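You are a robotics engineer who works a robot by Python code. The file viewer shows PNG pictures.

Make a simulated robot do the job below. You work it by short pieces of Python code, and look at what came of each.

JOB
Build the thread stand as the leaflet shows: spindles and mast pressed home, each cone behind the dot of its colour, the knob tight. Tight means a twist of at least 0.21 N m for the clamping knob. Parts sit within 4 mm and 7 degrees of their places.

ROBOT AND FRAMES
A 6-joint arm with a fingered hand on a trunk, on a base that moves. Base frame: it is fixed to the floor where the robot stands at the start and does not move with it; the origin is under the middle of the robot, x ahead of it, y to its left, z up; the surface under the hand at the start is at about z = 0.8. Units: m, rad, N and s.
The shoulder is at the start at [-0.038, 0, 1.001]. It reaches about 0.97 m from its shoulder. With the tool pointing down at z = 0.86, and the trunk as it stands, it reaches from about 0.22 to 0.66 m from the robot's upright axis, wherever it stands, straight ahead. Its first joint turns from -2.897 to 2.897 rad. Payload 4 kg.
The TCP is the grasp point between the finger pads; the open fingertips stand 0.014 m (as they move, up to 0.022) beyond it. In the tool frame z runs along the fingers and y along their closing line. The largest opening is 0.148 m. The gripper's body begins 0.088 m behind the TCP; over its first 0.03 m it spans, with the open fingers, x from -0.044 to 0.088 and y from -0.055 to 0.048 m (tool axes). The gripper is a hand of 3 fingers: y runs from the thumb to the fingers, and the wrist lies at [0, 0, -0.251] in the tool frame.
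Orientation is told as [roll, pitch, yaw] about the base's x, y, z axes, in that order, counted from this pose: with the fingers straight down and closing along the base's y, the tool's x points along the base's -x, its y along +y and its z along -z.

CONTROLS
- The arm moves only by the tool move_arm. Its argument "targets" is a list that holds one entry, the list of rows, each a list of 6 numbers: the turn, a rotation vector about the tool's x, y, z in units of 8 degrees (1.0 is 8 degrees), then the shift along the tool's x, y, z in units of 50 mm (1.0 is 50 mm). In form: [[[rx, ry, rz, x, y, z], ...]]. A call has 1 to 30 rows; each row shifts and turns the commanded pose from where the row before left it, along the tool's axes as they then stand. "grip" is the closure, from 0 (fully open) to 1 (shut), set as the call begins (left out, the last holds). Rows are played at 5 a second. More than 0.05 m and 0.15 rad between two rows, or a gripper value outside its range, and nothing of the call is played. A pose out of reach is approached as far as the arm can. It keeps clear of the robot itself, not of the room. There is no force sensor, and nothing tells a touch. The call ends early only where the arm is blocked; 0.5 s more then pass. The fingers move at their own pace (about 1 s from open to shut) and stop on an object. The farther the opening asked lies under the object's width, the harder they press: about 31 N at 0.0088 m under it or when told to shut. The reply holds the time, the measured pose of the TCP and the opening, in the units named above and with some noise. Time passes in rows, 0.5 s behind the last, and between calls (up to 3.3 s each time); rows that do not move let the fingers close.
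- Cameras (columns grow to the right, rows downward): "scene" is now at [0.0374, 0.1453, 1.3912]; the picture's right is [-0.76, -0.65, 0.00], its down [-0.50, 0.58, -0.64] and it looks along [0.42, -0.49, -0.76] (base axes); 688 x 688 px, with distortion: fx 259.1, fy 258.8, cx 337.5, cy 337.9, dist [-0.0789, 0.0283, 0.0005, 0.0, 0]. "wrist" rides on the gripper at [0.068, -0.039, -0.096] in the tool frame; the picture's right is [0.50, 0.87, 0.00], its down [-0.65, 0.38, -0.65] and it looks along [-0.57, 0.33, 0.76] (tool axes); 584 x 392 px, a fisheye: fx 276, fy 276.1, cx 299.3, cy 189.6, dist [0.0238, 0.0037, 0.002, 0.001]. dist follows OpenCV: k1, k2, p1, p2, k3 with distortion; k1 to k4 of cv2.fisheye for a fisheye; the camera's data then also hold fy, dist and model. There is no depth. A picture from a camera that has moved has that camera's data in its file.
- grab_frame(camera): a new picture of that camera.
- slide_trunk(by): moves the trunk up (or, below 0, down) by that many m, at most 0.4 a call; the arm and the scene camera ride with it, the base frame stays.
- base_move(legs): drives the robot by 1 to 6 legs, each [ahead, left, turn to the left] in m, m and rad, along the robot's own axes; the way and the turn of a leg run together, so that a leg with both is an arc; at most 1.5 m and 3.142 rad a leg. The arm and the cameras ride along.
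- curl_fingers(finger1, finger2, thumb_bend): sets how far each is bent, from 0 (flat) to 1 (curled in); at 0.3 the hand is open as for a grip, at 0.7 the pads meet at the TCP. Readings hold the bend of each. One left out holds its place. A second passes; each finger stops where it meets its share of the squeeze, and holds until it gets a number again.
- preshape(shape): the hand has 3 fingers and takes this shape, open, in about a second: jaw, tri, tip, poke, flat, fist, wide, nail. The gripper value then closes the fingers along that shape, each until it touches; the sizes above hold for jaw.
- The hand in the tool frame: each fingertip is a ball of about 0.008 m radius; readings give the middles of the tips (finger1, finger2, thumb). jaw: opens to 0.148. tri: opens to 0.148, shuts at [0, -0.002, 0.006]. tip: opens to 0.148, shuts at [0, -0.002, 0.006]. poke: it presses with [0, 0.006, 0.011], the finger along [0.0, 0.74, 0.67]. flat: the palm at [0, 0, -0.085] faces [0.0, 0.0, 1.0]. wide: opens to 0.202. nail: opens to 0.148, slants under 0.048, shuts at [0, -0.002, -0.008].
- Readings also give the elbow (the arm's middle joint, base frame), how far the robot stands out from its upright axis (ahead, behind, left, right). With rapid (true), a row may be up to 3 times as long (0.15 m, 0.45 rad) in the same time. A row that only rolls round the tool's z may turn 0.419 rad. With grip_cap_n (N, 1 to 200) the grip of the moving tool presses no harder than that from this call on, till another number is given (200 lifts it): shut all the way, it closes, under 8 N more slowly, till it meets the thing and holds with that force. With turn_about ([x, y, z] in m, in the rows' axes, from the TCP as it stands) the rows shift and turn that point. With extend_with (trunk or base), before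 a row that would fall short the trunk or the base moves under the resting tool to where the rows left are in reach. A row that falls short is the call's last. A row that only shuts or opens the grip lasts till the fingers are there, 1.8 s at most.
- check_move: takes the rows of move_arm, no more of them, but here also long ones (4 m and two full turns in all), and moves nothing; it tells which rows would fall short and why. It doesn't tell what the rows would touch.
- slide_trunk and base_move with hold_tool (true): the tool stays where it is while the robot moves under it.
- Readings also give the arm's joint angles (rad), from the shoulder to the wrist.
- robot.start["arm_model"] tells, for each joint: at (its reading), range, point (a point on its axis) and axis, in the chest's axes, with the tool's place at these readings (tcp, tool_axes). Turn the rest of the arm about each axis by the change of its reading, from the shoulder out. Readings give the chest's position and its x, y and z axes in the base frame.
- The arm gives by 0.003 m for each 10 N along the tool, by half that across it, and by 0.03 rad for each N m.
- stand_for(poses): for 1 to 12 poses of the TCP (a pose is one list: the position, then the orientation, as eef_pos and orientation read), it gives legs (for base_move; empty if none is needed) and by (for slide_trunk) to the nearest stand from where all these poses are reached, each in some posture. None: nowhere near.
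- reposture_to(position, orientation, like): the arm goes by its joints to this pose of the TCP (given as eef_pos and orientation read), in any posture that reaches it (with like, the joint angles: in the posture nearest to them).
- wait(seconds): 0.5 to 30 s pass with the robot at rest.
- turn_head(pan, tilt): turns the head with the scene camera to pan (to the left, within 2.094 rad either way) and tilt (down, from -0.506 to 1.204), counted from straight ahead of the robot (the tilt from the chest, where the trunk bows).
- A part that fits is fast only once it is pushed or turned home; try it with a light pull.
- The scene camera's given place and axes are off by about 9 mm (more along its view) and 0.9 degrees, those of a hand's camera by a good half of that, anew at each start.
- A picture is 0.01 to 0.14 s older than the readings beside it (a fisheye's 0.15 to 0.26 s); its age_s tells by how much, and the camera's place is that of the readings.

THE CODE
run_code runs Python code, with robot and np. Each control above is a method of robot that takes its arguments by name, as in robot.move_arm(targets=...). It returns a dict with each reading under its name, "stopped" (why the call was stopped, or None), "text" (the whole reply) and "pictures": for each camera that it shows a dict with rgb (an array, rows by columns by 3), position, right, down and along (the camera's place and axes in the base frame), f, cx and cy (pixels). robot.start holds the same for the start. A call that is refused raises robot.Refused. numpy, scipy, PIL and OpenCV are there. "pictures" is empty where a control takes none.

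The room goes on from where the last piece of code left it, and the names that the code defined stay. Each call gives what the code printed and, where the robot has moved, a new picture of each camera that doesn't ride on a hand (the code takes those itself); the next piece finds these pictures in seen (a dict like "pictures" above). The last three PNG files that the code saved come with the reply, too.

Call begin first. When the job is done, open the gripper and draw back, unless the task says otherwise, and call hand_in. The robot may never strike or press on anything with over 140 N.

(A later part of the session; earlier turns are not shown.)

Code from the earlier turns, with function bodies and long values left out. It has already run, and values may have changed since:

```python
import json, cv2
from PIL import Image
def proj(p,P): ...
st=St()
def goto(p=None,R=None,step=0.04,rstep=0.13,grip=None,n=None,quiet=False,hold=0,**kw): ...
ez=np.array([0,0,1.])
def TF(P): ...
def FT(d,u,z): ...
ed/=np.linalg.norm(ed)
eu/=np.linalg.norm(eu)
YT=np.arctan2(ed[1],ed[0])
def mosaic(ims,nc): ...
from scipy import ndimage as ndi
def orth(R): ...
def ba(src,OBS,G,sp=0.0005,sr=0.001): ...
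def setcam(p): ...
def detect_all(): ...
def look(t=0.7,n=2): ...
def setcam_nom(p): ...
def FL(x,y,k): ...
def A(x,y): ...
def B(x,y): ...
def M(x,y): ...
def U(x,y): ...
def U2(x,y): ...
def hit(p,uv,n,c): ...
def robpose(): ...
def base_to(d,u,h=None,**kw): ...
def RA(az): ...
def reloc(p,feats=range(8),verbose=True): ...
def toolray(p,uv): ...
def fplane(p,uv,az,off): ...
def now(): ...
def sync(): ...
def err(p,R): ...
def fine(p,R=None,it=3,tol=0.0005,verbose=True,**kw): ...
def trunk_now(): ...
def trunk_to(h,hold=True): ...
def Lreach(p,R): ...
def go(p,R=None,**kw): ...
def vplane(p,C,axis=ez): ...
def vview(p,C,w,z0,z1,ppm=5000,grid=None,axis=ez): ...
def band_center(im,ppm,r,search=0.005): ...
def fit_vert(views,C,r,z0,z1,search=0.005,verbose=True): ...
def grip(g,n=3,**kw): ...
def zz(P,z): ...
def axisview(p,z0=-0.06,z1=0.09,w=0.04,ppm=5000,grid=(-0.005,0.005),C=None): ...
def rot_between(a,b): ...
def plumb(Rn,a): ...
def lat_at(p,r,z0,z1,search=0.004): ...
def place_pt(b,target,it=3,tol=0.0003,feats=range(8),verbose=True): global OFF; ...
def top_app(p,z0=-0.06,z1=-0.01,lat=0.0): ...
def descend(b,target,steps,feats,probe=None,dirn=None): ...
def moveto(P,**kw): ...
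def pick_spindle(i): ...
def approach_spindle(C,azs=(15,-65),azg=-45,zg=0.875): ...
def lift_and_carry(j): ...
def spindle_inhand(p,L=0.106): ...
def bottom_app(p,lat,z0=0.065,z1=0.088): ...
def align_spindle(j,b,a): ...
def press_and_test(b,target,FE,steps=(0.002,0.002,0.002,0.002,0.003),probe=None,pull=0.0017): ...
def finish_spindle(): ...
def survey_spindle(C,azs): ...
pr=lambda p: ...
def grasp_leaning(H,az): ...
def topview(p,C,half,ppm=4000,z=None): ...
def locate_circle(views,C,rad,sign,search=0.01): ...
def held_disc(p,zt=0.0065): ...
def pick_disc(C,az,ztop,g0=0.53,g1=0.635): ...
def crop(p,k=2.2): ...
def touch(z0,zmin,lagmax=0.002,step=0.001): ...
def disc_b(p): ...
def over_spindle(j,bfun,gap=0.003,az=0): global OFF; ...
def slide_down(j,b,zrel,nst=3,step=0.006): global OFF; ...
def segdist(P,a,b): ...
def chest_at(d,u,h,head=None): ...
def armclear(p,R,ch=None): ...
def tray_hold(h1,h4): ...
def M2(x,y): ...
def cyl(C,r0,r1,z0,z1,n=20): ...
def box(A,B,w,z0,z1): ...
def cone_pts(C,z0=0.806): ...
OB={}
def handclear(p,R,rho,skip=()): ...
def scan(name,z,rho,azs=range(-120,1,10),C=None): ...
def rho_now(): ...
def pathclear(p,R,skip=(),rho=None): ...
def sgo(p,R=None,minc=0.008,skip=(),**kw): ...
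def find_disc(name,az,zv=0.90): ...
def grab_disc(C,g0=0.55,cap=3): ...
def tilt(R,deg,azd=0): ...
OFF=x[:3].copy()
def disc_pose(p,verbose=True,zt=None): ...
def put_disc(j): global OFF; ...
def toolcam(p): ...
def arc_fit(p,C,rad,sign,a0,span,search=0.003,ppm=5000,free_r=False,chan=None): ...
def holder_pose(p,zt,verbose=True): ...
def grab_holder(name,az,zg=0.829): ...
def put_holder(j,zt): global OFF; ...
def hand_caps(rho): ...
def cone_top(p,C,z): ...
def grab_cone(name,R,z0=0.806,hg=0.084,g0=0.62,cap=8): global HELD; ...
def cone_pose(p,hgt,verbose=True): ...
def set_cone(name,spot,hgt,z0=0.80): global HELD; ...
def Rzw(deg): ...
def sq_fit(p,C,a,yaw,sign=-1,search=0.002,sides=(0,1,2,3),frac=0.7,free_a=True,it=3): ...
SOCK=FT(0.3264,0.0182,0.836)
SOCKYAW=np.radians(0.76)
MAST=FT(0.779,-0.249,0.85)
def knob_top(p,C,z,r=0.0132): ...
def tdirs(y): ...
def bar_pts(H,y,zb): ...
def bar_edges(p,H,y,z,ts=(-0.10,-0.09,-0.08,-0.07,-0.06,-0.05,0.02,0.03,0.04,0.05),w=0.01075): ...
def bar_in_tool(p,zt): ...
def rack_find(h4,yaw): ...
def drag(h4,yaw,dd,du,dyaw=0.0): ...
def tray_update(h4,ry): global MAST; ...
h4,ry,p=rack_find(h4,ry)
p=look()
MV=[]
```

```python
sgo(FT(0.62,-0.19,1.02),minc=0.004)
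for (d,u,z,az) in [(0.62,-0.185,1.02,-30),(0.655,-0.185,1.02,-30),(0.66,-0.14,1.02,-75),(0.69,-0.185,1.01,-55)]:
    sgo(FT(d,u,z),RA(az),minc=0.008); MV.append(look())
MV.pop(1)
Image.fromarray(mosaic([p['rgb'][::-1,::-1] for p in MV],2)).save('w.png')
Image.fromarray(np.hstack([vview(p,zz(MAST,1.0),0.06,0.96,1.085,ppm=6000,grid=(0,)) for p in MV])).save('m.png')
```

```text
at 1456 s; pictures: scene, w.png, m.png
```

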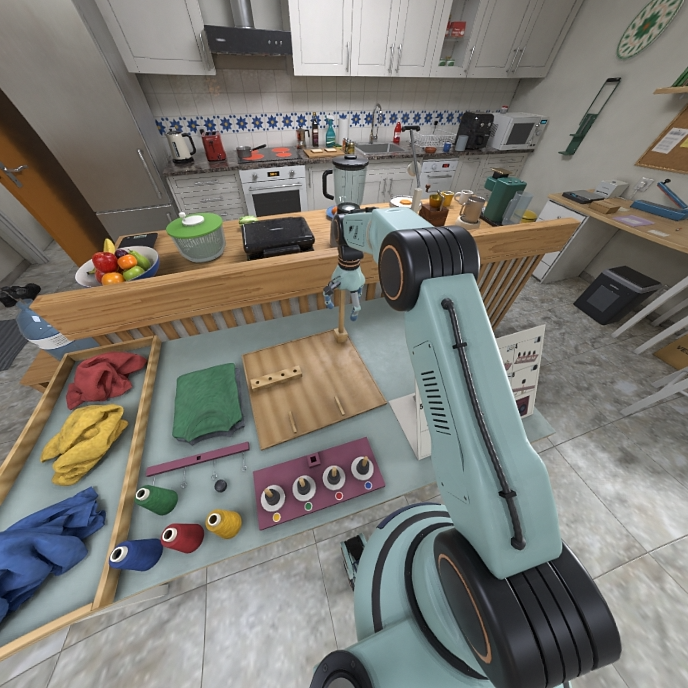

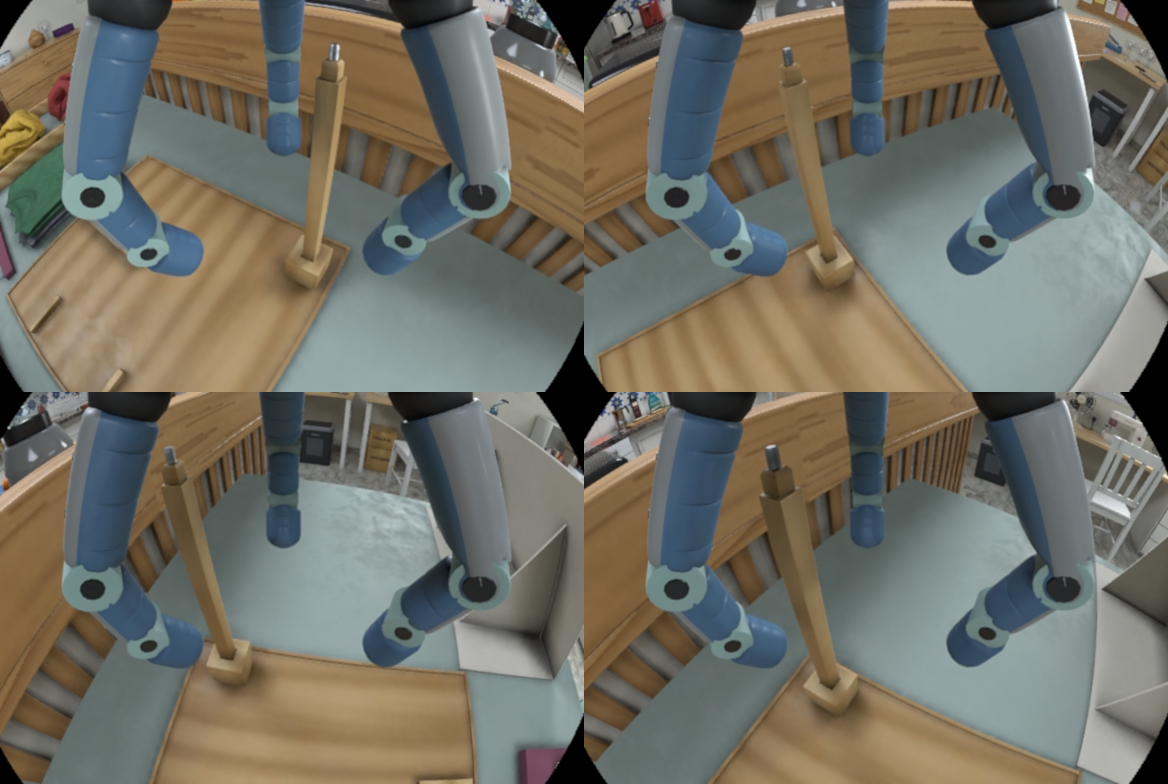

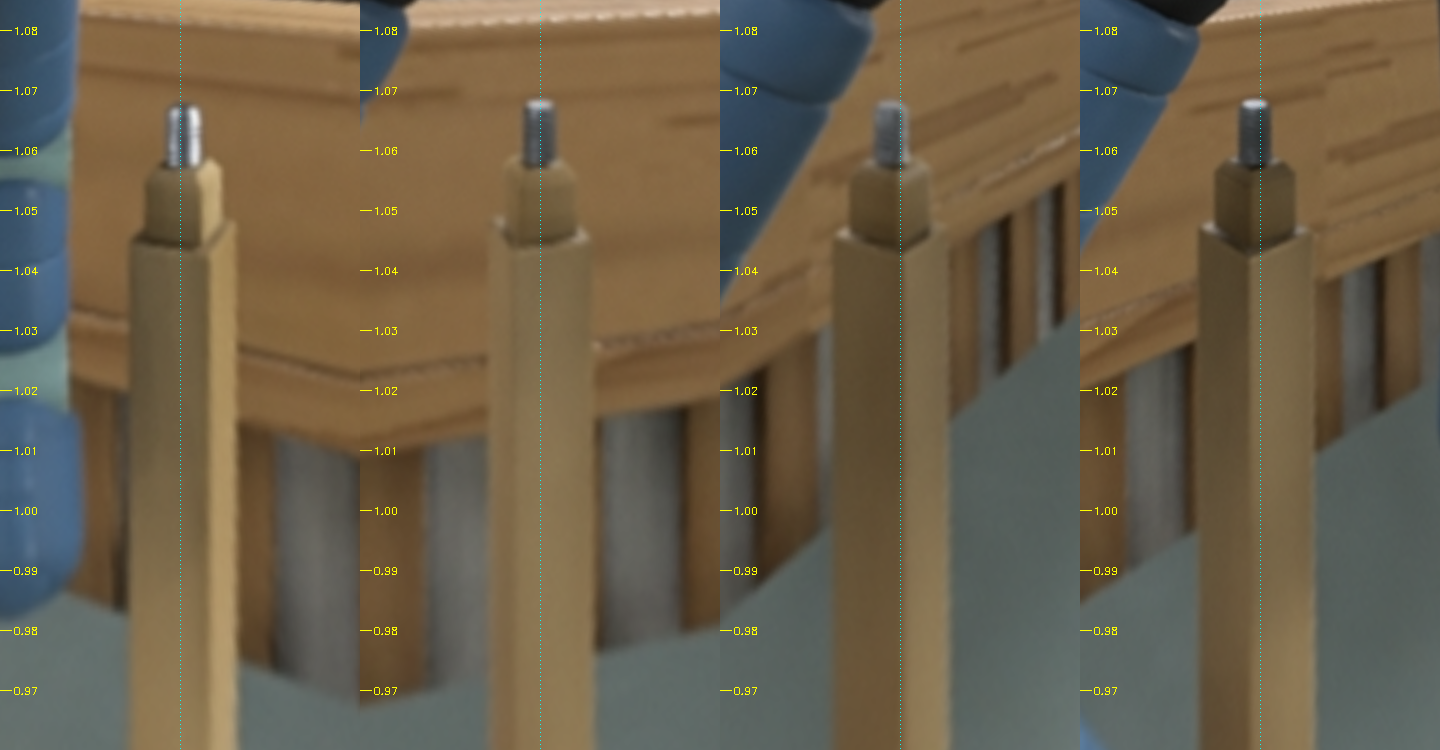

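```python
def rod_fit(views,C,yaw,z0,z1,a=0.007,axis=ez,search=0.0015,free=(1,1,1,0),verbose=True,it=3):
    """square rod through C (z0,z1 along axis from C); fit x,y,yaw,a from its three visible long edges"""
    C=np.array(C,float); rs=np.linspace(-search,search,61); ss=np.linspace(z0,z1,25)
    Ra=rot_between(ez,axis)
    for _ in range(it):
        A=[];b=[];W=[]
        for p in views:
            img=p['rgb'].astype(np.float32); ex,_v=vplane(p,C,axis); e1,e2=[Ra@v for v in tdirs(yaw)]
            cs=[(s1*e1+s2*e2) for s1 in (-1,1) for s2 in (-1,1)]
            vv=C-p['position']; vv=vv-axis*(vv@axis); far=np.argmax([c@vv for c in cs])
            for k,c in enumerate(cs):
                if k==far: continue
                P0=C+c*a; v=P0-p['position']; v=v-axis*(v@axis); n=np.cross(axis,v); n/=np.linalg.norm(n)
                P=P0+ss[:,None,None]*axis+rs[None,:,None]*n
                uv=proj(p,P.reshape(-1,3)).astype(np.float32).reshape(len(ss),len(rs),2)
                pr=cv2.remap(img,uv[...,0],uv[...,1],cv2.INTER_CUBIC); pr=ndi.gaussian_filter1d(pr,1.5,axis=1)
                gr=np.linalg.norm(np.gradient(pr,axis=1),axis=2); gr=np.median(gr,0)*0.5+gr.mean(0)*0.5
                gw=np.clip(gr-0.6*gr.max(),0,None)+1e-9; re=(gw*rs).sum()/gw.sum()
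                A.append([n@(Ra@ed),n@(Ra@eu),n@np.cross(axis,c*a),n@c]); b.append(re); W.append(min(gr.max(),0.8))
        A=np.array(A)*np.array(free); b=np.array(b); W=np.array(W); W=W/W.max(); ww=W.copy()
        sc=np.array([1,1,100,1.])
        for _ in range(4):
            s=np.linalg.lstsq(A*sc*ww[:,None],b*ww,rcond=0.03)[0]*sc; res=b-A@s; ww=W/np.sqrt(1+(res/0.0003)**2)
        C+=Ra@(ed*s[0]+eu*s[1]); yaw+=s[2]; a+=s[3]
    if verbose: print('rod',TF(C),'yaw',round(np.degrees(yaw),2),'w',round(2000*a,2),'res',np.round(res*1000,2),'W',np.round(W,1))
    return C,yaw,a
C0=zz(MAST+ed*0.0015,1.0)
for z in (0.88,0.93,0.98,1.02):
    C,myaw,a=rod_fit(MV,zz(C0,z),np.radians(5.5),-0.015,0.015,free=(1,1,1,1))
```

```text
rod [ 0.7356 -0.1852  0.88  ] yaw 3.77 w 13.87 res [ 0.02  0.12 -0.02 -0.01 -0.52 -0.03  0.33 -0.08  0.19 -0.05 -0.88 -0.21] W [1.  1.  1.  1.  0.4 0.9 0.9 0.7 1.  1.  0.6 1. ]
rod [ 0.7354 -0.1853  0.93  ] yaw 3.93 w 13.91 res [ 0.09  0.1   0.1  -0.26 -0.84 -0.11  0.31  0.33  0.5  -0.12 -0.3  -0.04] W [1.  1.  1.  1.  0.6 1.  1.  1.  1.  1.  1.  1. ]
rod [ 0.7354 -0.1853  0.98  ] yaw 4.14 w 13.93 res [ 0.09  0.15  0.08 -0.22 -0.8  -0.07  0.29  0.36  0.5  -0.12 -0.14 -0.09] W [1.  1.  1.  1.  0.9 0.9 1.  1.  1.  1.  1.  1. ]
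rod [ 0.7357 -0.185   1.02  ] yaw 5.11 w 14.15 res [ 0.3  -0.01  0.1  -0.2  -1.07 -0.35  0.15  0.23  0.05 -0.16 -0.2   0.29] W [1.  1.  1.  1.  0.7 0.9 1.  1.  1.  1.  1.  1. ]
at 1456 s; pictures: none, as the robot has not moved
```

```python
MAST=FT(0.7355,-0.1852,0.85); myaw=np.radians(4.9); a_,b_=tdirs(myaw)
OB['mast']=np.vstack([box(MAST-a_*0.007,MAST+a_*0.007,0.014,0.846,1.046),cyl(MAST,0.006,0.003,1.046,1.068)])
Rm=RA(-55.1); P=zz(MAST+a_*0.0015,1.0)
grip(0.6,n=2,grip_cap_n=200)
sgo(P-a_*0.03,Rm,minc=0.005,step=0.01); sgo(P,Rm,minc=0.005,step=0.008); fine(P,it=2)
p0=look(); C,y,a=rod_fit([p0],zz(MAST,1.025),myaw,-0.015,0.015)
print('in tool',np.round(p0['fR'].T@(C-p0['fp'])*1000,2),st.r['joint angles'])
grip(0.84,n=4); p1=look(0.5,1)
grip(0.89,n=4); p2=look(0.5,1)
Image.fromarray(mosaic([cv2.resize(x['rgb'][::-1,::-1][0:392,150:420],None,fx=2,fy=2,interpolation=cv2.INTER_CUBIC) for x in (p0,p1,p2)],3)).save('g.png')
```

```text
grip 0.6 open 0.058 tips [ 32.9  19.1   5.2 -32.4  19.    5.4   0.3 -37.8   5.1] stop None
fine it 1 err [ 0.25 -0.89 -0.95] [-0.0012  0.0026  0.0052]
rod [ 0.7353 -0.1841  1.025 ] yaw 5.53 w 14.0 res [-0.  0. -0.] W [1. 1. 1.]
in tool [  2.03  -1.73 -25.87] [0.052, 1.056, 0.0, 0.649, 0.003, 1.358, -0.14]
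grip 0.84 open 0.027 tips [ 10.1   7.    2.3 -12.    6.7   2.3   0.4 -16.3   2.9] stop None
grip 0.89 open 0.0275 tips [ 10.    7.2   0.3  -9.5   6.6   0.6   0.2 -14.9   1.9] stop None
at 1465 s; pictures: scene, g.png
```

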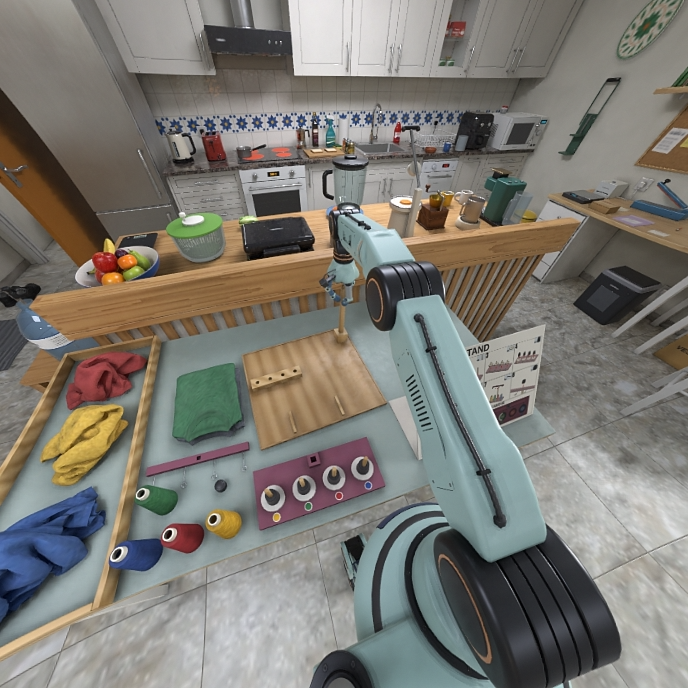

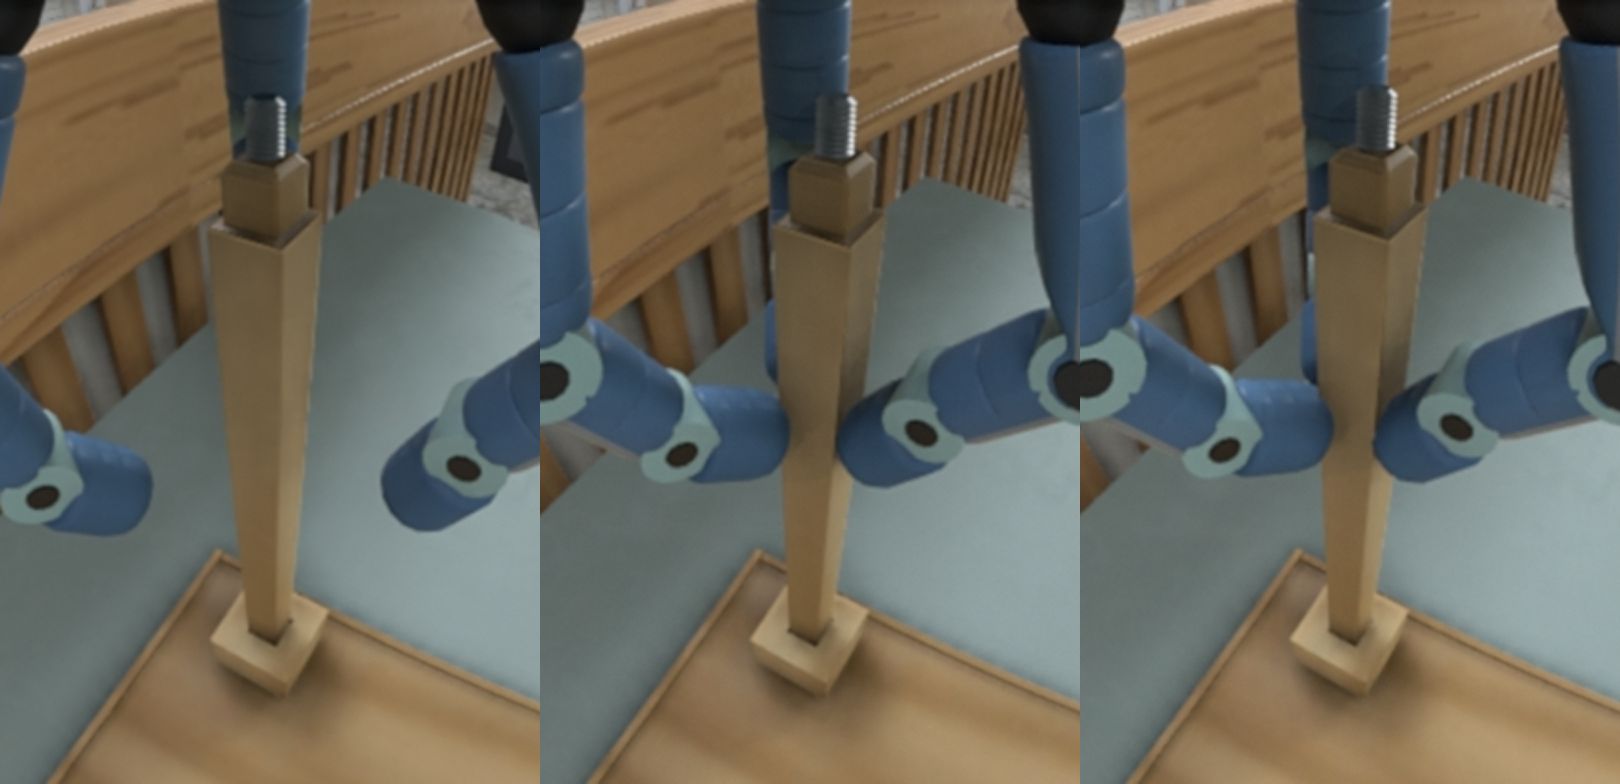

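```python
def mcrop(x): return cv2.resize(x['rgb'][::-1,::-1][0:392,170:400],None,fx=2,fy=2,interpolation=cv2.INTER_CUBIC)
def mast_tool(p,zs=((-0.040,-0.012),(0.03,0.08),(0.09,0.135)),C0=None,verbose=True):
    out=[]
    y0=np.arctan2(*(TF(p['fR'][:,1])[[1,0]])); ax=-p['fR'][:,2]
    for z0,z1 in zs:
        zc=(z0+z1)/2; C=p['fp']+p['fR']@np.array([0,-0.0015,zc]) if C0 is None else p['fp']+p['fR']@C0(zc)
        C,y,a=rod_fit([p],C,y0,-(z1-z0)/2,(z1-z0)/2,axis=ax,verbose=False,search=0.002,free=(1,1,1,0))
        t=p['fR'].T@(C-p['fp']); out.append(np.r_[t*1000,np.degrees(y-y0)])
    if verbose: print(np.round(out,2).tolist())
    return out
grip(0.72,n=4); p=look(); o=mast_tool(p)
goto(st.p+p['fR']@np.array([o[0][0]/1000,0,0]),quiet=True); p0=look(); o=mast_tool(p0)
grip(1.0,n=7,grip_cap_n=8); p1=look(); mast_tool(p1); zg=p1['fp'][2]; print(zg)
go(st.p+ez*0.015,step=0.003,quiet=True); p2=look(); mast_tool(p2); print(st.r['opening'],st.r['fingertips'],TF(p2['fp']))
Image.fromarray(mosaic([mcrop(x) for x in (p0,p1,p2)],3)).save('g.png')
```

```text
grip 0.72 open 0.0419 tips [ 24.3  13.5   6.1 -24.   13.6   5.4   0.  -29.3   5.3] stop None
[[3.15, -2.12, -26.0, 0.57], [2.0, -1.39, 55.0, -0.73], [2.55, -1.81, 112.5, -0.84]]
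[[-0.68, -1.77, -26.0, -0.34], [-1.5, -1.11, 55.0, -0.38], [-1.26, -1.31, 112.5, -0.86]]
grip 1.0 open 0.0156 tips [  9.7   5.4   4.5 -12.1   8.8   5.2  -0.2 -15.    4.5] stop None
[[-3.36, -2.01, -26.0, -5.43], [-3.01, -1.68, 55.0, -5.24], [-1.42, -2.09, 112.5, -5.04]]
0.9994291193946109
[[-3.3, -2.05, -26.0, -5.53], [-2.99, -1.7, 55.0, -5.71], [-1.32, -2.19, 112.5, -5.91]]
0.0155 [[0.0097, 0.0054, 0.0045], [-0.0121, 0.0088, 0.0052], [-0.0002, -0.015, 0.0045]] [ 0.7374 -0.1838  1.0147]
at 1474 s; pictures: scene, g.png
```

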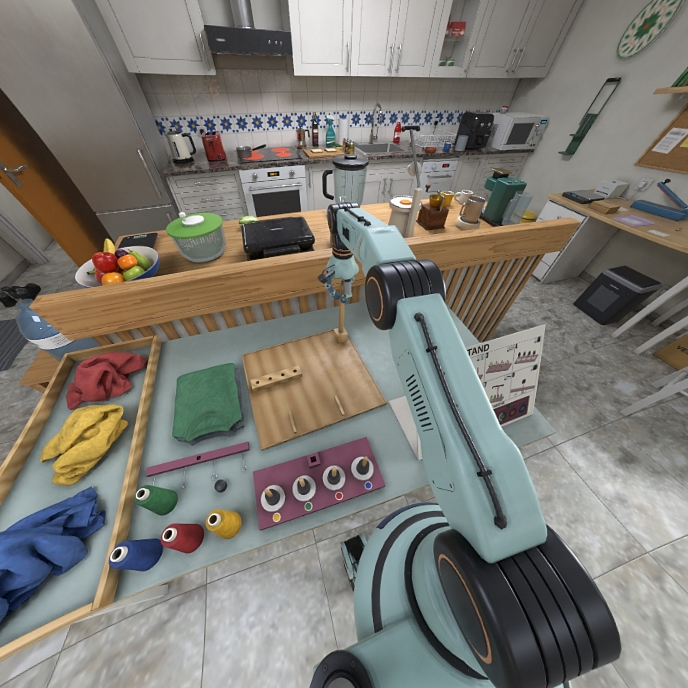

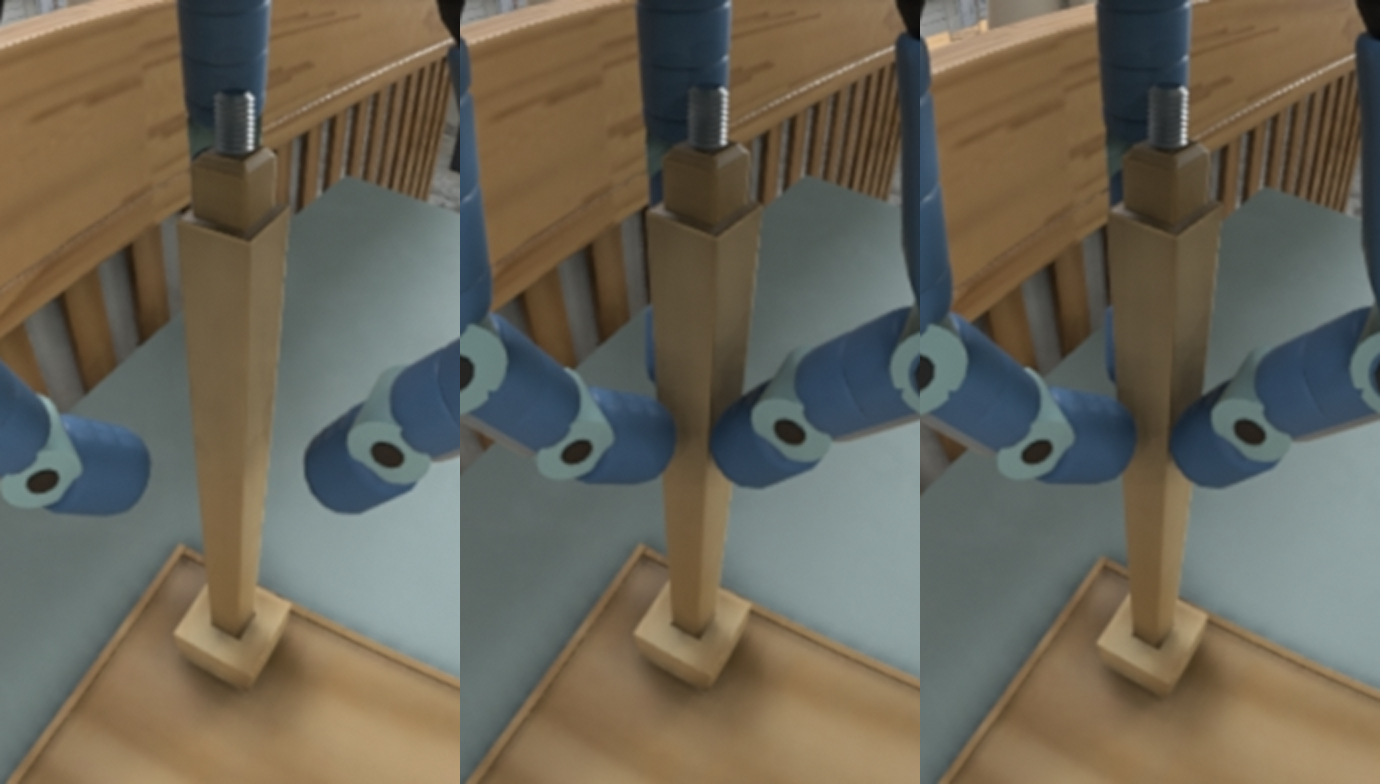

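```python
go(st.p+ez*0.018,step=0.004,quiet=True); p0=look(0.5,1); mast_tool(p0)
go(st.p+ez*0.014,step=0.004,quiet=True); p1=look(); mast_tool(p1); print(st.r['opening'],st.r['fingertips'],TF(p1['fp']))
p2=look(2.0); mast_tool(p2)
Image.fromarray(mosaic([mcrop(x) for x in (p0,p1,p2)],3)).save('g.png')
Image.fromarray(axisview(p2,0.14,0.26,w=0.06,ppm=7000,grid=(0,))).save('m.png')
```

```text
[[-3.5, -1.82, -26.0, -5.84], [-2.9, -1.84, 55.0, -6.48], [-2.02, -1.97, 112.5, -6.42]]
[[3.4, -4.81, -26.0, -3.84], [-2.75, -1.81, 55.0, -7.39], [-1.43, -1.92, 112.5, -7.28]]
0.0159 [[0.0097, 0.0054, 0.0045], [-0.0121, 0.0088, 0.0052], [-0.0002, -0.015, 0.0045]] [ 0.7385 -0.1823  1.0481]
[[8.47, -6.88, -26.0, -0.98], [-2.66, -2.26, 55.0, -7.07], [-2.24, -2.27, 112.5, -5.38]]
at 1480 s; pictures: scene, g.png, m.png
```

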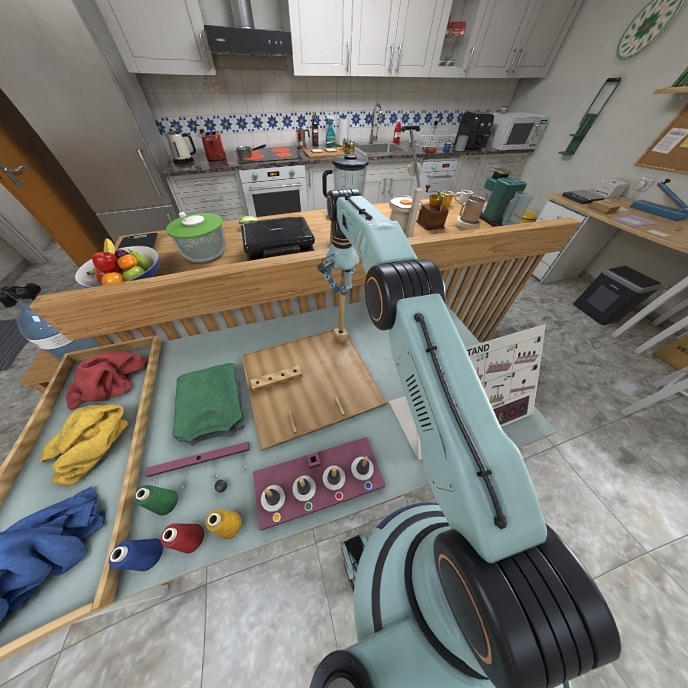

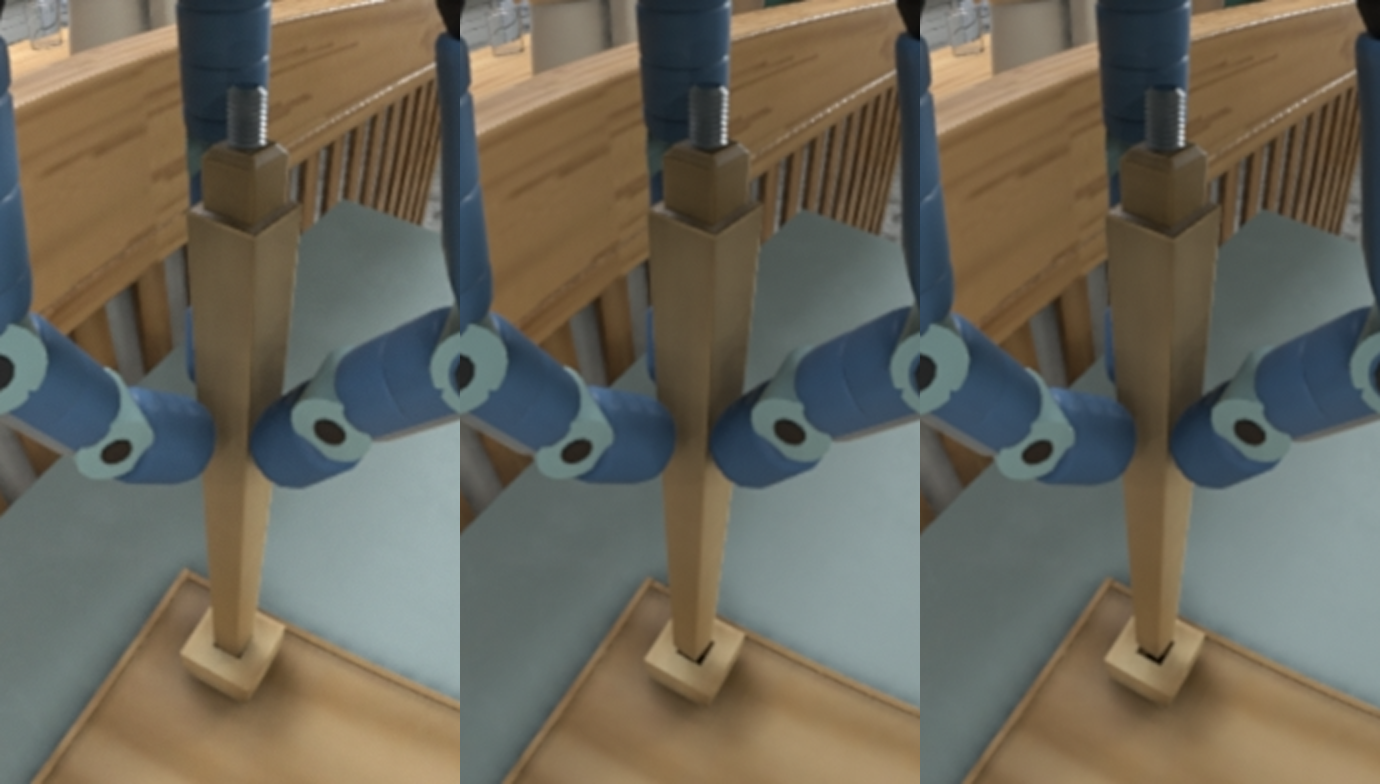

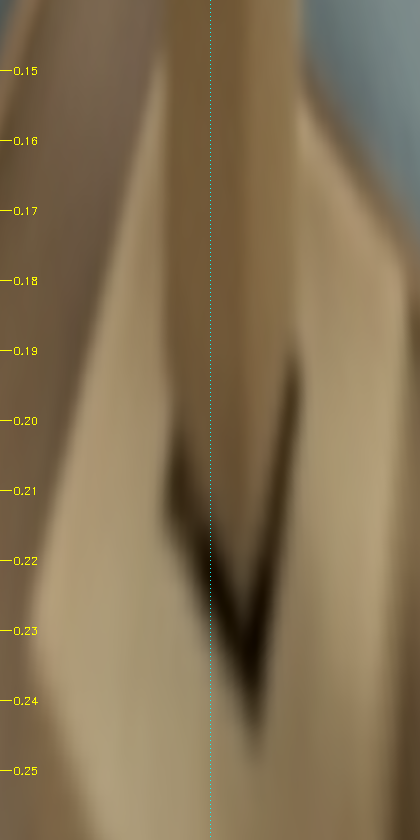

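```python
OB.pop('mast',None)
HELD=[(np.array([-0.002,-0.002,0.02]),np.array([-0.002,-0.002,0.186]),0.010)]
go(st.p+ez*0.008-ed*0.004,step=0.004,quiet=True)
sgo(FT(0.66,-0.16,1.07),step=0.015,minc=0.003)
sgo(FT(0.47,-0.12,1.07),RA(-52),step=0.025)
base_to(0.0,-0.02)
Rm=RA(-52.2); sgo(zz(SOCK+OFF+ed*0.002,1.07),Rm,step=0.015)
sgo(zz(st.p,1.04),step=0.01,minc=0.002)
p=look(n=3); C0=lambda z:np.array([-0.003+0.008*max(z,-0.03),-0.002,z]); mast_tool(p,C0=C0)
print(st.r['joint angles'],trunk_now(),st.r['fingertips'])
Image.fromarray(p['rgb'][::-1,::-1]).save('w.png')
Image.fromarray(np.hstack([topview(p,zz(SOCK,0.836),0.035,ppm=8000),topview(p,zz(SOCK,p['fp'][2]-0.191),0.035,ppm=8000)])).save('m.png')
```

```text
base (array([ 0.0002, -0.015 ]), -0.402) stop None t 1486.7 tcp [0.4238 0.0095 1.0709]
[[7.97, -8.16, -26.0, -6.52], [-5.8, -1.77, 55.0, -9.11], [-0.89, -4.09, 112.5, -0.29]]
[-0.105, 0.056, 0.0, 2.299, -0.007, 0.709, -0.033] 0.16 [[0.0073, 0.0052, 0.0039], [-0.0119, 0.0064, 0.0049], [-0.0002, -0.015, 0.0045]]
at 1491 s; pictures: scene, w.png, m.png
```

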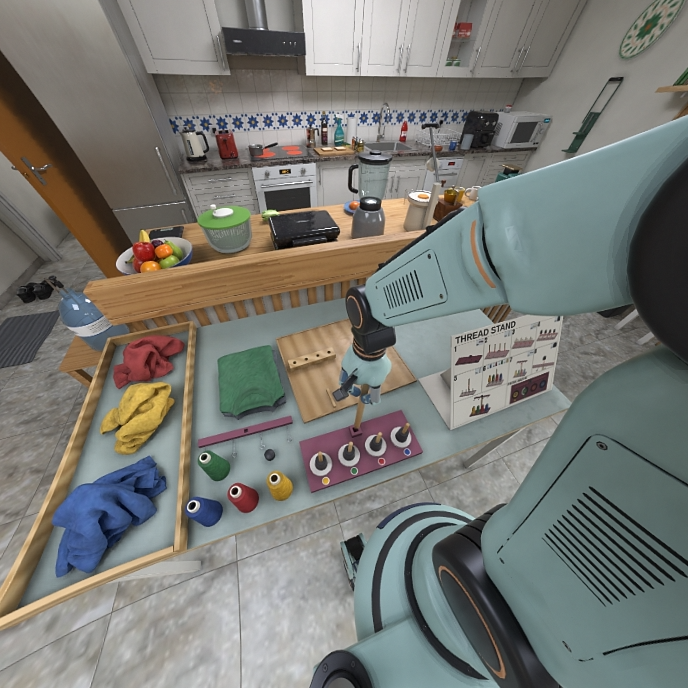

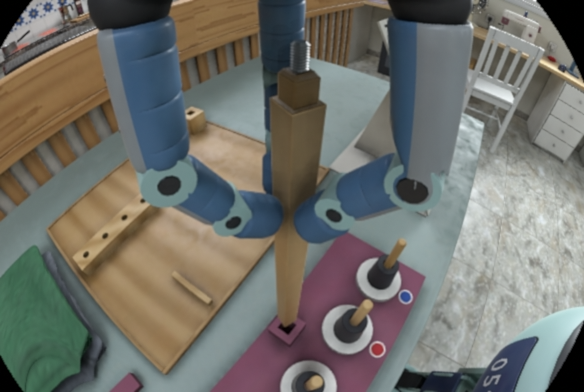

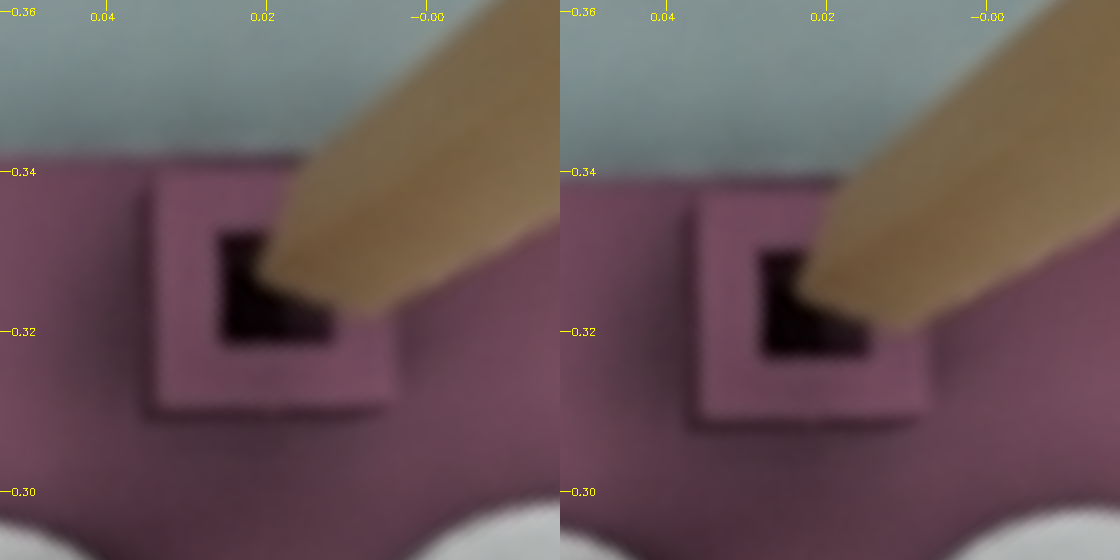

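```python
ZF=0.191
CT=np.array([0.5,0.866,0]); CR=np.array([0.866,-0.5,0])   # tangential / toward-camera directions in the tool frame
def mast_pose(p,x0=None,verbose=True):
    """x = (top x,y at z=-0.03, foot x,y at z=ZF, yaw) in the tool frame; yaw counted as seen from above"""
    img=p['rgb'].astype(np.float32); t,R=p['fp'],p['fR']; cam=R.T@(p['position']-t)
    zs=np.r_[np.linspace(-0.038,-0.014,6),np.linspace(0.045,0.175,14)]
    def edges(x):
        e1=np.array([np.cos(-x[4]),np.sin(-x[4]),0]); e2=np.array([-e1[1],e1[0],0])
        cs=[s1*e1+s2*e2 for s1 in (-1,1) for s2 in (-1,1)]; cs.sort(key=lambda c:-c@cam); cs=cs[:3]
        f=(zs+0.03)/(ZF+0.03); C=np.c_[x[0]+(x[2]-x[0])*f,x[1]+(x[3]-x[1])*f,zs]
        P=np.vstack([C+0.007*c for c in cs]); v=P-cam; n=np.c_[-v[:,1],v[:,0],0*v[:,0]]; n/=np.linalg.norm(n,axis=1)[:,None]
        return P,n,e1,e2
    def prof(P,n,rs,dz=np.linspace(-0.002,0.002,3),al=np.array([0,0,1.])):
        Q=P[:,None,None,:]+dz[None,:,None,None]*al+rs[None,None,:,None]*n[:,None,None,:]
        uv=proj(p,Q.reshape(-1,3)@R.T+t).astype(np.float32).reshape(len(P)*len(dz),len(rs),2)
        pr=cv2.remap(img,uv[...,0],uv[...,1],cv2.INTER_CUBIC).reshape(len(P),len(dz),len(rs),3).mean(1)
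        return np.linalg.norm(np.gradient(ndi.gaussian_filter1d(pr,1.5,axis=1),axis=1),axis=2)
    if x0 is None:
        best=(-1,)
        for yw in np.radians(np.arange(-60,15,3)):
            P,n,_,_=edges(np.array([-0.002,-0.002,-0.002,-0.002,yw])); rs=np.linspace(-0.008,0.008,161); g=prof(P,n,rs); g=np.sqrt(g/(g.max(1,keepdims=True)+0.3))
            f=np.tile((zs+0.03)/(ZF+0.03),3)
            for a in np.arange(-0.005,0.0051,0.0004):
                for b in np.arange(-0.007,0.0071,0.0005):
                    sc=g[np.arange(len(f)),np.clip(np.round((a+(b-a)*f+0.008)/0.0001).astype(int),0,160)].sum()
                    if sc>best[0]: best=(sc,yw,a,b,n[0].copy())
        _,yw,a,b,n0=best; x=np.array([-0.002+a*n0[0],-0.002+a*n0[1],-0.002+b*n0[0],-0.002+b*n0[1],yw])
    else: x=np.array(x0,float)
    xp=x.copy()
    for it in range(4):
        P,n,e1,e2=edges(x); rs=np.linspace(-0.0015,0.0015,41); g=prof(P,n,rs)
        gw=np.clip(g-0.6*g.max(1,keepdims=True),0,None)+1e-9; re=(gw*rs).sum(1)/gw.sum(1); W=np.minimum(g.max(1),0.8)/0.8*np.where(P[:,2]<0,1.5,1)
        A=np.array([((edges(x+d_)[0]-P)*n).sum(1)/1e-5 for d_ in np.eye(5)*1e-5]).T
        # foot: the two near bottom edges
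        for nn,tt in ((e1,e2),(e2,e1)):
            nn=nn*np.sign(nn@cam); Pf=np.array([x[2],x[3],ZF])+0.007*nn+np.array([-0.003,0,0.003])[:,None]*tt
            rs2=np.linspace(-0.004,0.004,81) if it<2 else np.linspace(-0.002,0.002,41); g=prof(Pf,np.tile(nn,(3,1)),rs2,dz=np.linspace(-0.001,0.001,3),al=tt)
            gw=np.clip(g-0.6*g.max(1,keepdims=True),0,None)+1e-9; re=np.r_[re,(gw*rs2).sum(1)/gw.sum(1)]; W=np.r_[W,1.5*np.ones(3)]; A=np.vstack([A,np.tile([0,0,nn[0],nn[1],0],(3,1))])
        sc=np.array([1,1,1,1,100.]); ww=W.copy()
        for _ in range(5):
            s=np.linalg.lstsq(A*sc*ww[:,None],re*ww,rcond=None)[0]*sc; res=re-A@s; ww=W/np.sqrt(1+(res/0.0002)**2)
        x=x+s
    if verbose: print('mast top',np.round(x[:2]*1000,2),'foot',np.round(x[2:4]*1000,2),'yaw',round(np.degrees(x[4]),2),'res',round(np.median(np.abs(res))*1000,2),np.round(res[-6:]*1000,2),'t',st.r['t'])
    return x
xm=mast_pose(p)
for i in range(3):
    p=look(1.5,2); xm=mast_pose(p,xm); print(st.r['fingertips'],st.r['opening'])
Image.fromarray(np.hstack([mcrop(p)])).save('g.png')
```

```text
mast top [-3.37 -4.37] foot [-1.94 -2.37] yaw -3.15 res 0.17 [ 0.08  0.47 -0.68 -0.05 -1.5  -1.71] t 1490.9
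mast top [-1.44 -5.05] foot [-4.49 -3.88] yaw 0.47 res 0.18 [-0.    0.96 -0.68  0.03 -0.62  1.35] t 1492.4
[[0.0083, 0.0035, 0.0051], [-0.0119, 0.0064, 0.0049], [-0.0002, -0.015, 0.0045]] 0.0145
mast top [-1.5  -5.03] foot [-4.53 -3.83] yaw 0.31 res 0.16 [ 0.03  0.99 -0.57 -0.01 -0.63  1.43] t 1493.9
[[0.0083, 0.0035, 0.0051], [-0.0119, 0.0064, 0.0049], [-0.0002, -0.015, 0.0045]] 0.0145
mast top [ 0.27 -6.02] foot [-4.59 -4.08] yaw 4.28 res 0.24 [-0.24  1.1  -0.43  0.69 -1.    1.13] t 1495.4
[[0.0083, 0.0035, 0.0051], [-0.0119, 0.0064, 0.0049], [-0.0002, -0.015, 0.0045]] 0.0145
at 1495 s; pictures: scene, g.png
```

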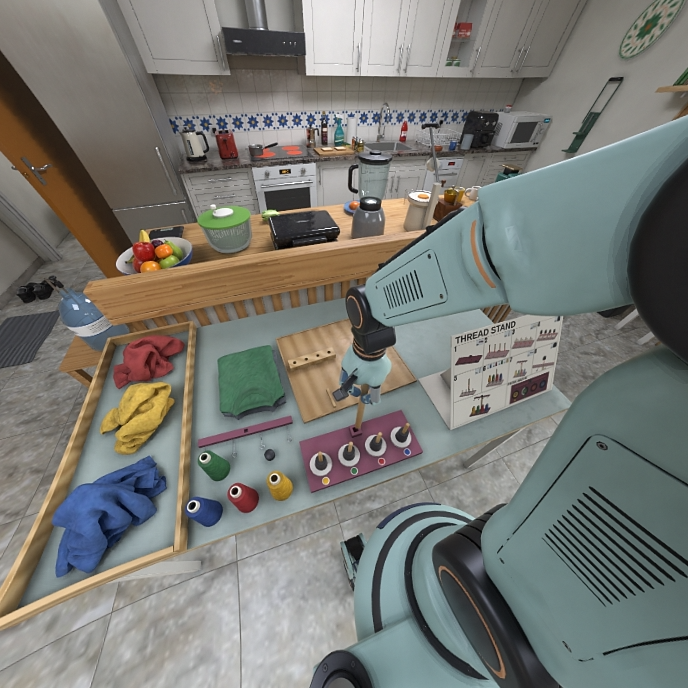

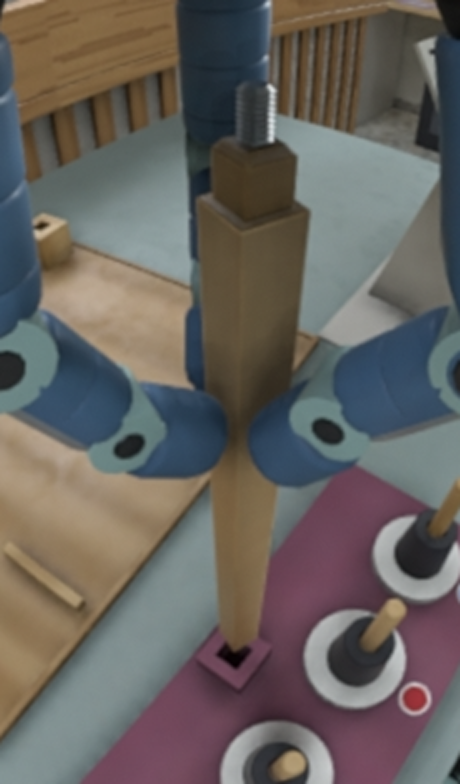

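```python
for y0 in (-24,-28,-32):
    for tp in ((-0.005,-0.003),(-0.004,-0.004)):
        x=mast_pose(p,[tp[0],tp[1],-0.003,-0.002,np.radians(y0)])
print(mast_pose(p2,[-0.0035,-0.002,-0.002,-0.002,np.radians(-7)]))
Image.fromarray(np.hstack([axisview(p,-0.08,0.01,w=0.05,ppm=8000,grid=(0,)),axisview(p,0.14,0.23,w=0.05,ppm=8000,grid=(0,)),axisview(p2,-0.08,0.01,w=0.05,ppm=8000,grid=(0,))])).save('m.png')
```

```text
mast top [-4.21 -3.04] foot [-5.66 -2.44] yaw -26.75 res 0.2 [ 0.47  0.14 -0.08 -0.24  0.01  0.03] t 1495.4
mast top [-4.15 -3.06] foot [-5.66 -2.44] yaw -26.71 res 0.21 [ 0.46  0.15 -0.08 -0.24  0.01  0.03] t 1495.4
mast top [-4.3  -3.01] foot [-5.67 -2.43] yaw -26.81 res 0.2 [ 0.48  0.15 -0.09 -0.26  0.04 -0.  ] t 1495.4
mast top [-4.3  -3.01] foot [-5.65 -2.44] yaw -26.82 res 0.18 [ 0.47  0.13 -0.08 -0.27  0.04  0.  ] t 1495.4
mast top [-4.33 -2.99] foot [-5.65 -2.43] yaw -26.77 res 0.21 [ 0.47  0.15 -0.09 -0.26  0.05 -0.01] t 1495.4
mast top [-4.3  -3.01] foot [-5.66 -2.44] yaw -26.83 res 0.18 [ 0.47  0.13 -0.09 -0.26  0.03  0.01] t 1495.4
mast top [-3.56 -1.7 ] foot [ 1.35 -4.48] yaw -6.28 res 0.17 [-0.38  0.    0.4  -0.08  0.22  0.32] t 1495.4
[-0.0036 -0.0017  0.0014 -0.0045 -0.1096]
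at 1495 s; pictures: m.png
```

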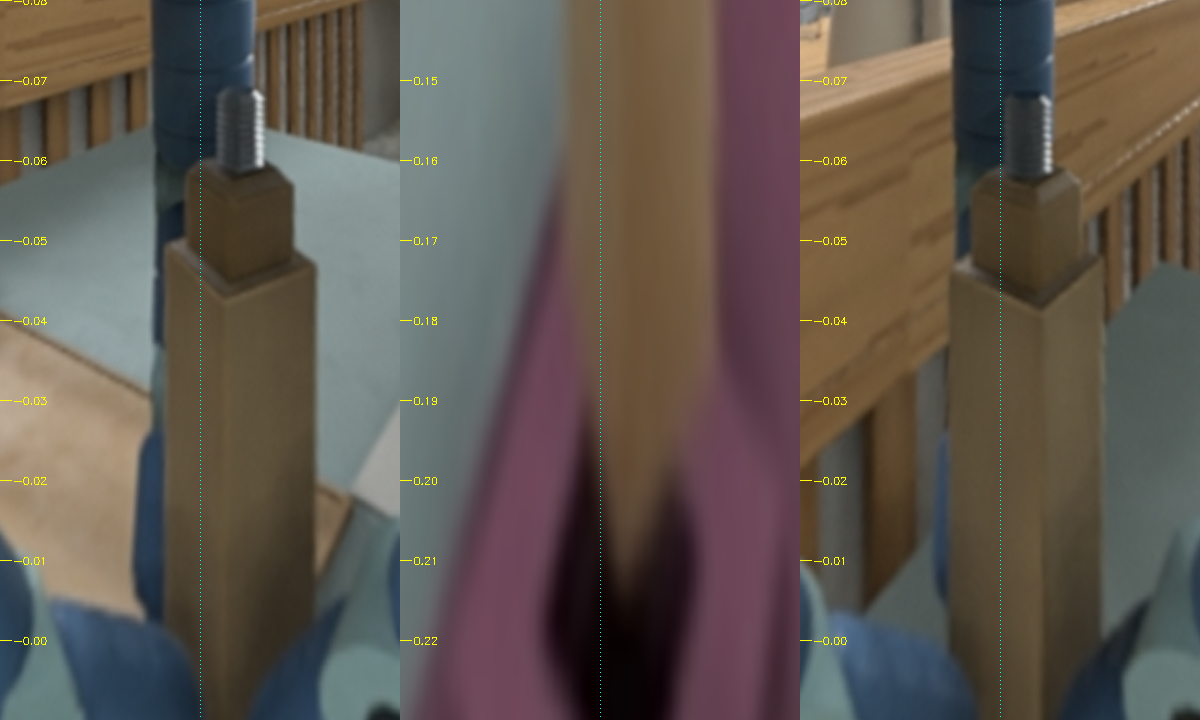

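```python
xm=x.copy()
def sock_fit(p,C):
    v=TF(p['position']-C); sides=(0 if v[0]>0 else 2, 1 if v[1]>0 else 3)
    C=np.array(C,float); img=p['rgb'].astype(np.float32); rs=np.linspace(-0.003,0.003,61); ts=np.linspace(-0.7,0.7,15)*0.015
    for it in range(3):
        for k in sides:
            an=YT+SOCKYAW+k*np.pi/2; n=np.array([np.cos(an),np.sin(an),0]); t=np.cross(ez,n)
            P=C+ts[:,None,None]*t+(0.0149+rs)[None,:,None]*n
            uv=proj(p,P.reshape(-1,3)).astype(np.float32).reshape(len(ts),len(rs),2)
            pr=cv2.remap(img,uv[...,0],uv[...,1],cv2.INTER_CUBIC).mean((0,2)); gr=-np.gradient(ndi.gaussian_filter1d(pr,1.5))
            gw=np.clip(gr-0.6*gr.max(),0,None); C+=n*(gw*rs).sum()/gw.sum()
    return C
def mast_state(p,verbose=True):
    global xm,SK
    xm=mast_pose(p,xm,verbose); R=p['fR']
    F=p['fp']+R@np.r_[xm[2:4],ZF]; T=p['fp']+R@np.r_[xm[:2],-0.03]; ax=(T-F)/np.linalg.norm(T-F)
    yw=np.arctan2(*(TF(R[:,1])[[1,0]]))+xm[4]-SOCKYAW
    SK=sock_fit(p,SK)
    if verbose: print('  foot-sock',np.round(TF(F-SK)*1000,2),'lean',np.round(np.degrees(TF(ax)[:2]),2),'yaw',round(np.degrees(yw),2),'sock',TF(SK),'lag',np.round(TF(p['fp']-st.p)*1000,1))
    return F,ax,yw
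def mast_fix(p,F,ax,yw,h,rot=True):
    Rc=Rzw(-np.degrees(yw))@rot_between(ax,ez) if rot else np.eye(3)
    v=F-p['fp']; return go(st.p+(SK+ez*h-F)+(v-Rc@v),Rc@st.R,quiet=True,step=0.004,rstep=0.1)
SK=FT(0.3250,0.0185,0.836)
F,ax,yw=mast_state(p); mast_fix(p,F,ax,yw,0.008)
p=look(0.6,2); F,ax,yw=mast_state(p); mast_fix(p,F,ax,yw,0.004)
p=look(0.6,2); F,ax,yw=mast_state(p); print(st.r['fingertips'])
Image.fromarray(np.hstack([topview(p,SK,0.03,ppm=9000),cv2.resize(mcrop(p),None,fx=540/784,fy=540/784)])).save('m.png')
```

```text
mast top [-4.3  -3.01] foot [-5.66 -2.44] yaw -26.83 res 0.19 [ 0.48  0.15 -0.09 -0.27  0.05 -0.01] t 1495.4
  foot-sock [ 1.87 -6.49 12.74] lean [0.   0.12] yaw -19.61 sock [0.3257 0.0189 0.836 ] lag [ 0.3 -0.7 -0.2]
mast top [-4.57 -2.92] foot [-4.57 -2.54] yaw -27.88 res 0.23 [-0.04  0.09  0.26 -0.11  0.06 -0.08] t 1497.1
  foot-sock [-0.98  0.21  7.3 ] lean [ 0.09 -0.16] yaw -1.24 sock [0.3265 0.018  0.836 ] lag [ 0.4 -1.8 -1. ]
mast top [-4.37 -2.99] foot [-5.05 -2.79] yaw -28.21 res 0.21 [-0.23 -0.34 -0.11  0.01  0.11  0.15] t 1498.4
  foot-sock [ 0.54 -0.06  3.22] lean [-0.14  0.11] yaw -0.18 sock [0.3256 0.0179 0.836 ] lag [-0.3 -1.7 -1.7]
[[0.0083, 0.0035, 0.0051], [-0.0119, 0.0064, 0.0049], [-0.0002, -0.015, 0.0045]]
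at 1498 s; pictures: scene, m.png
```

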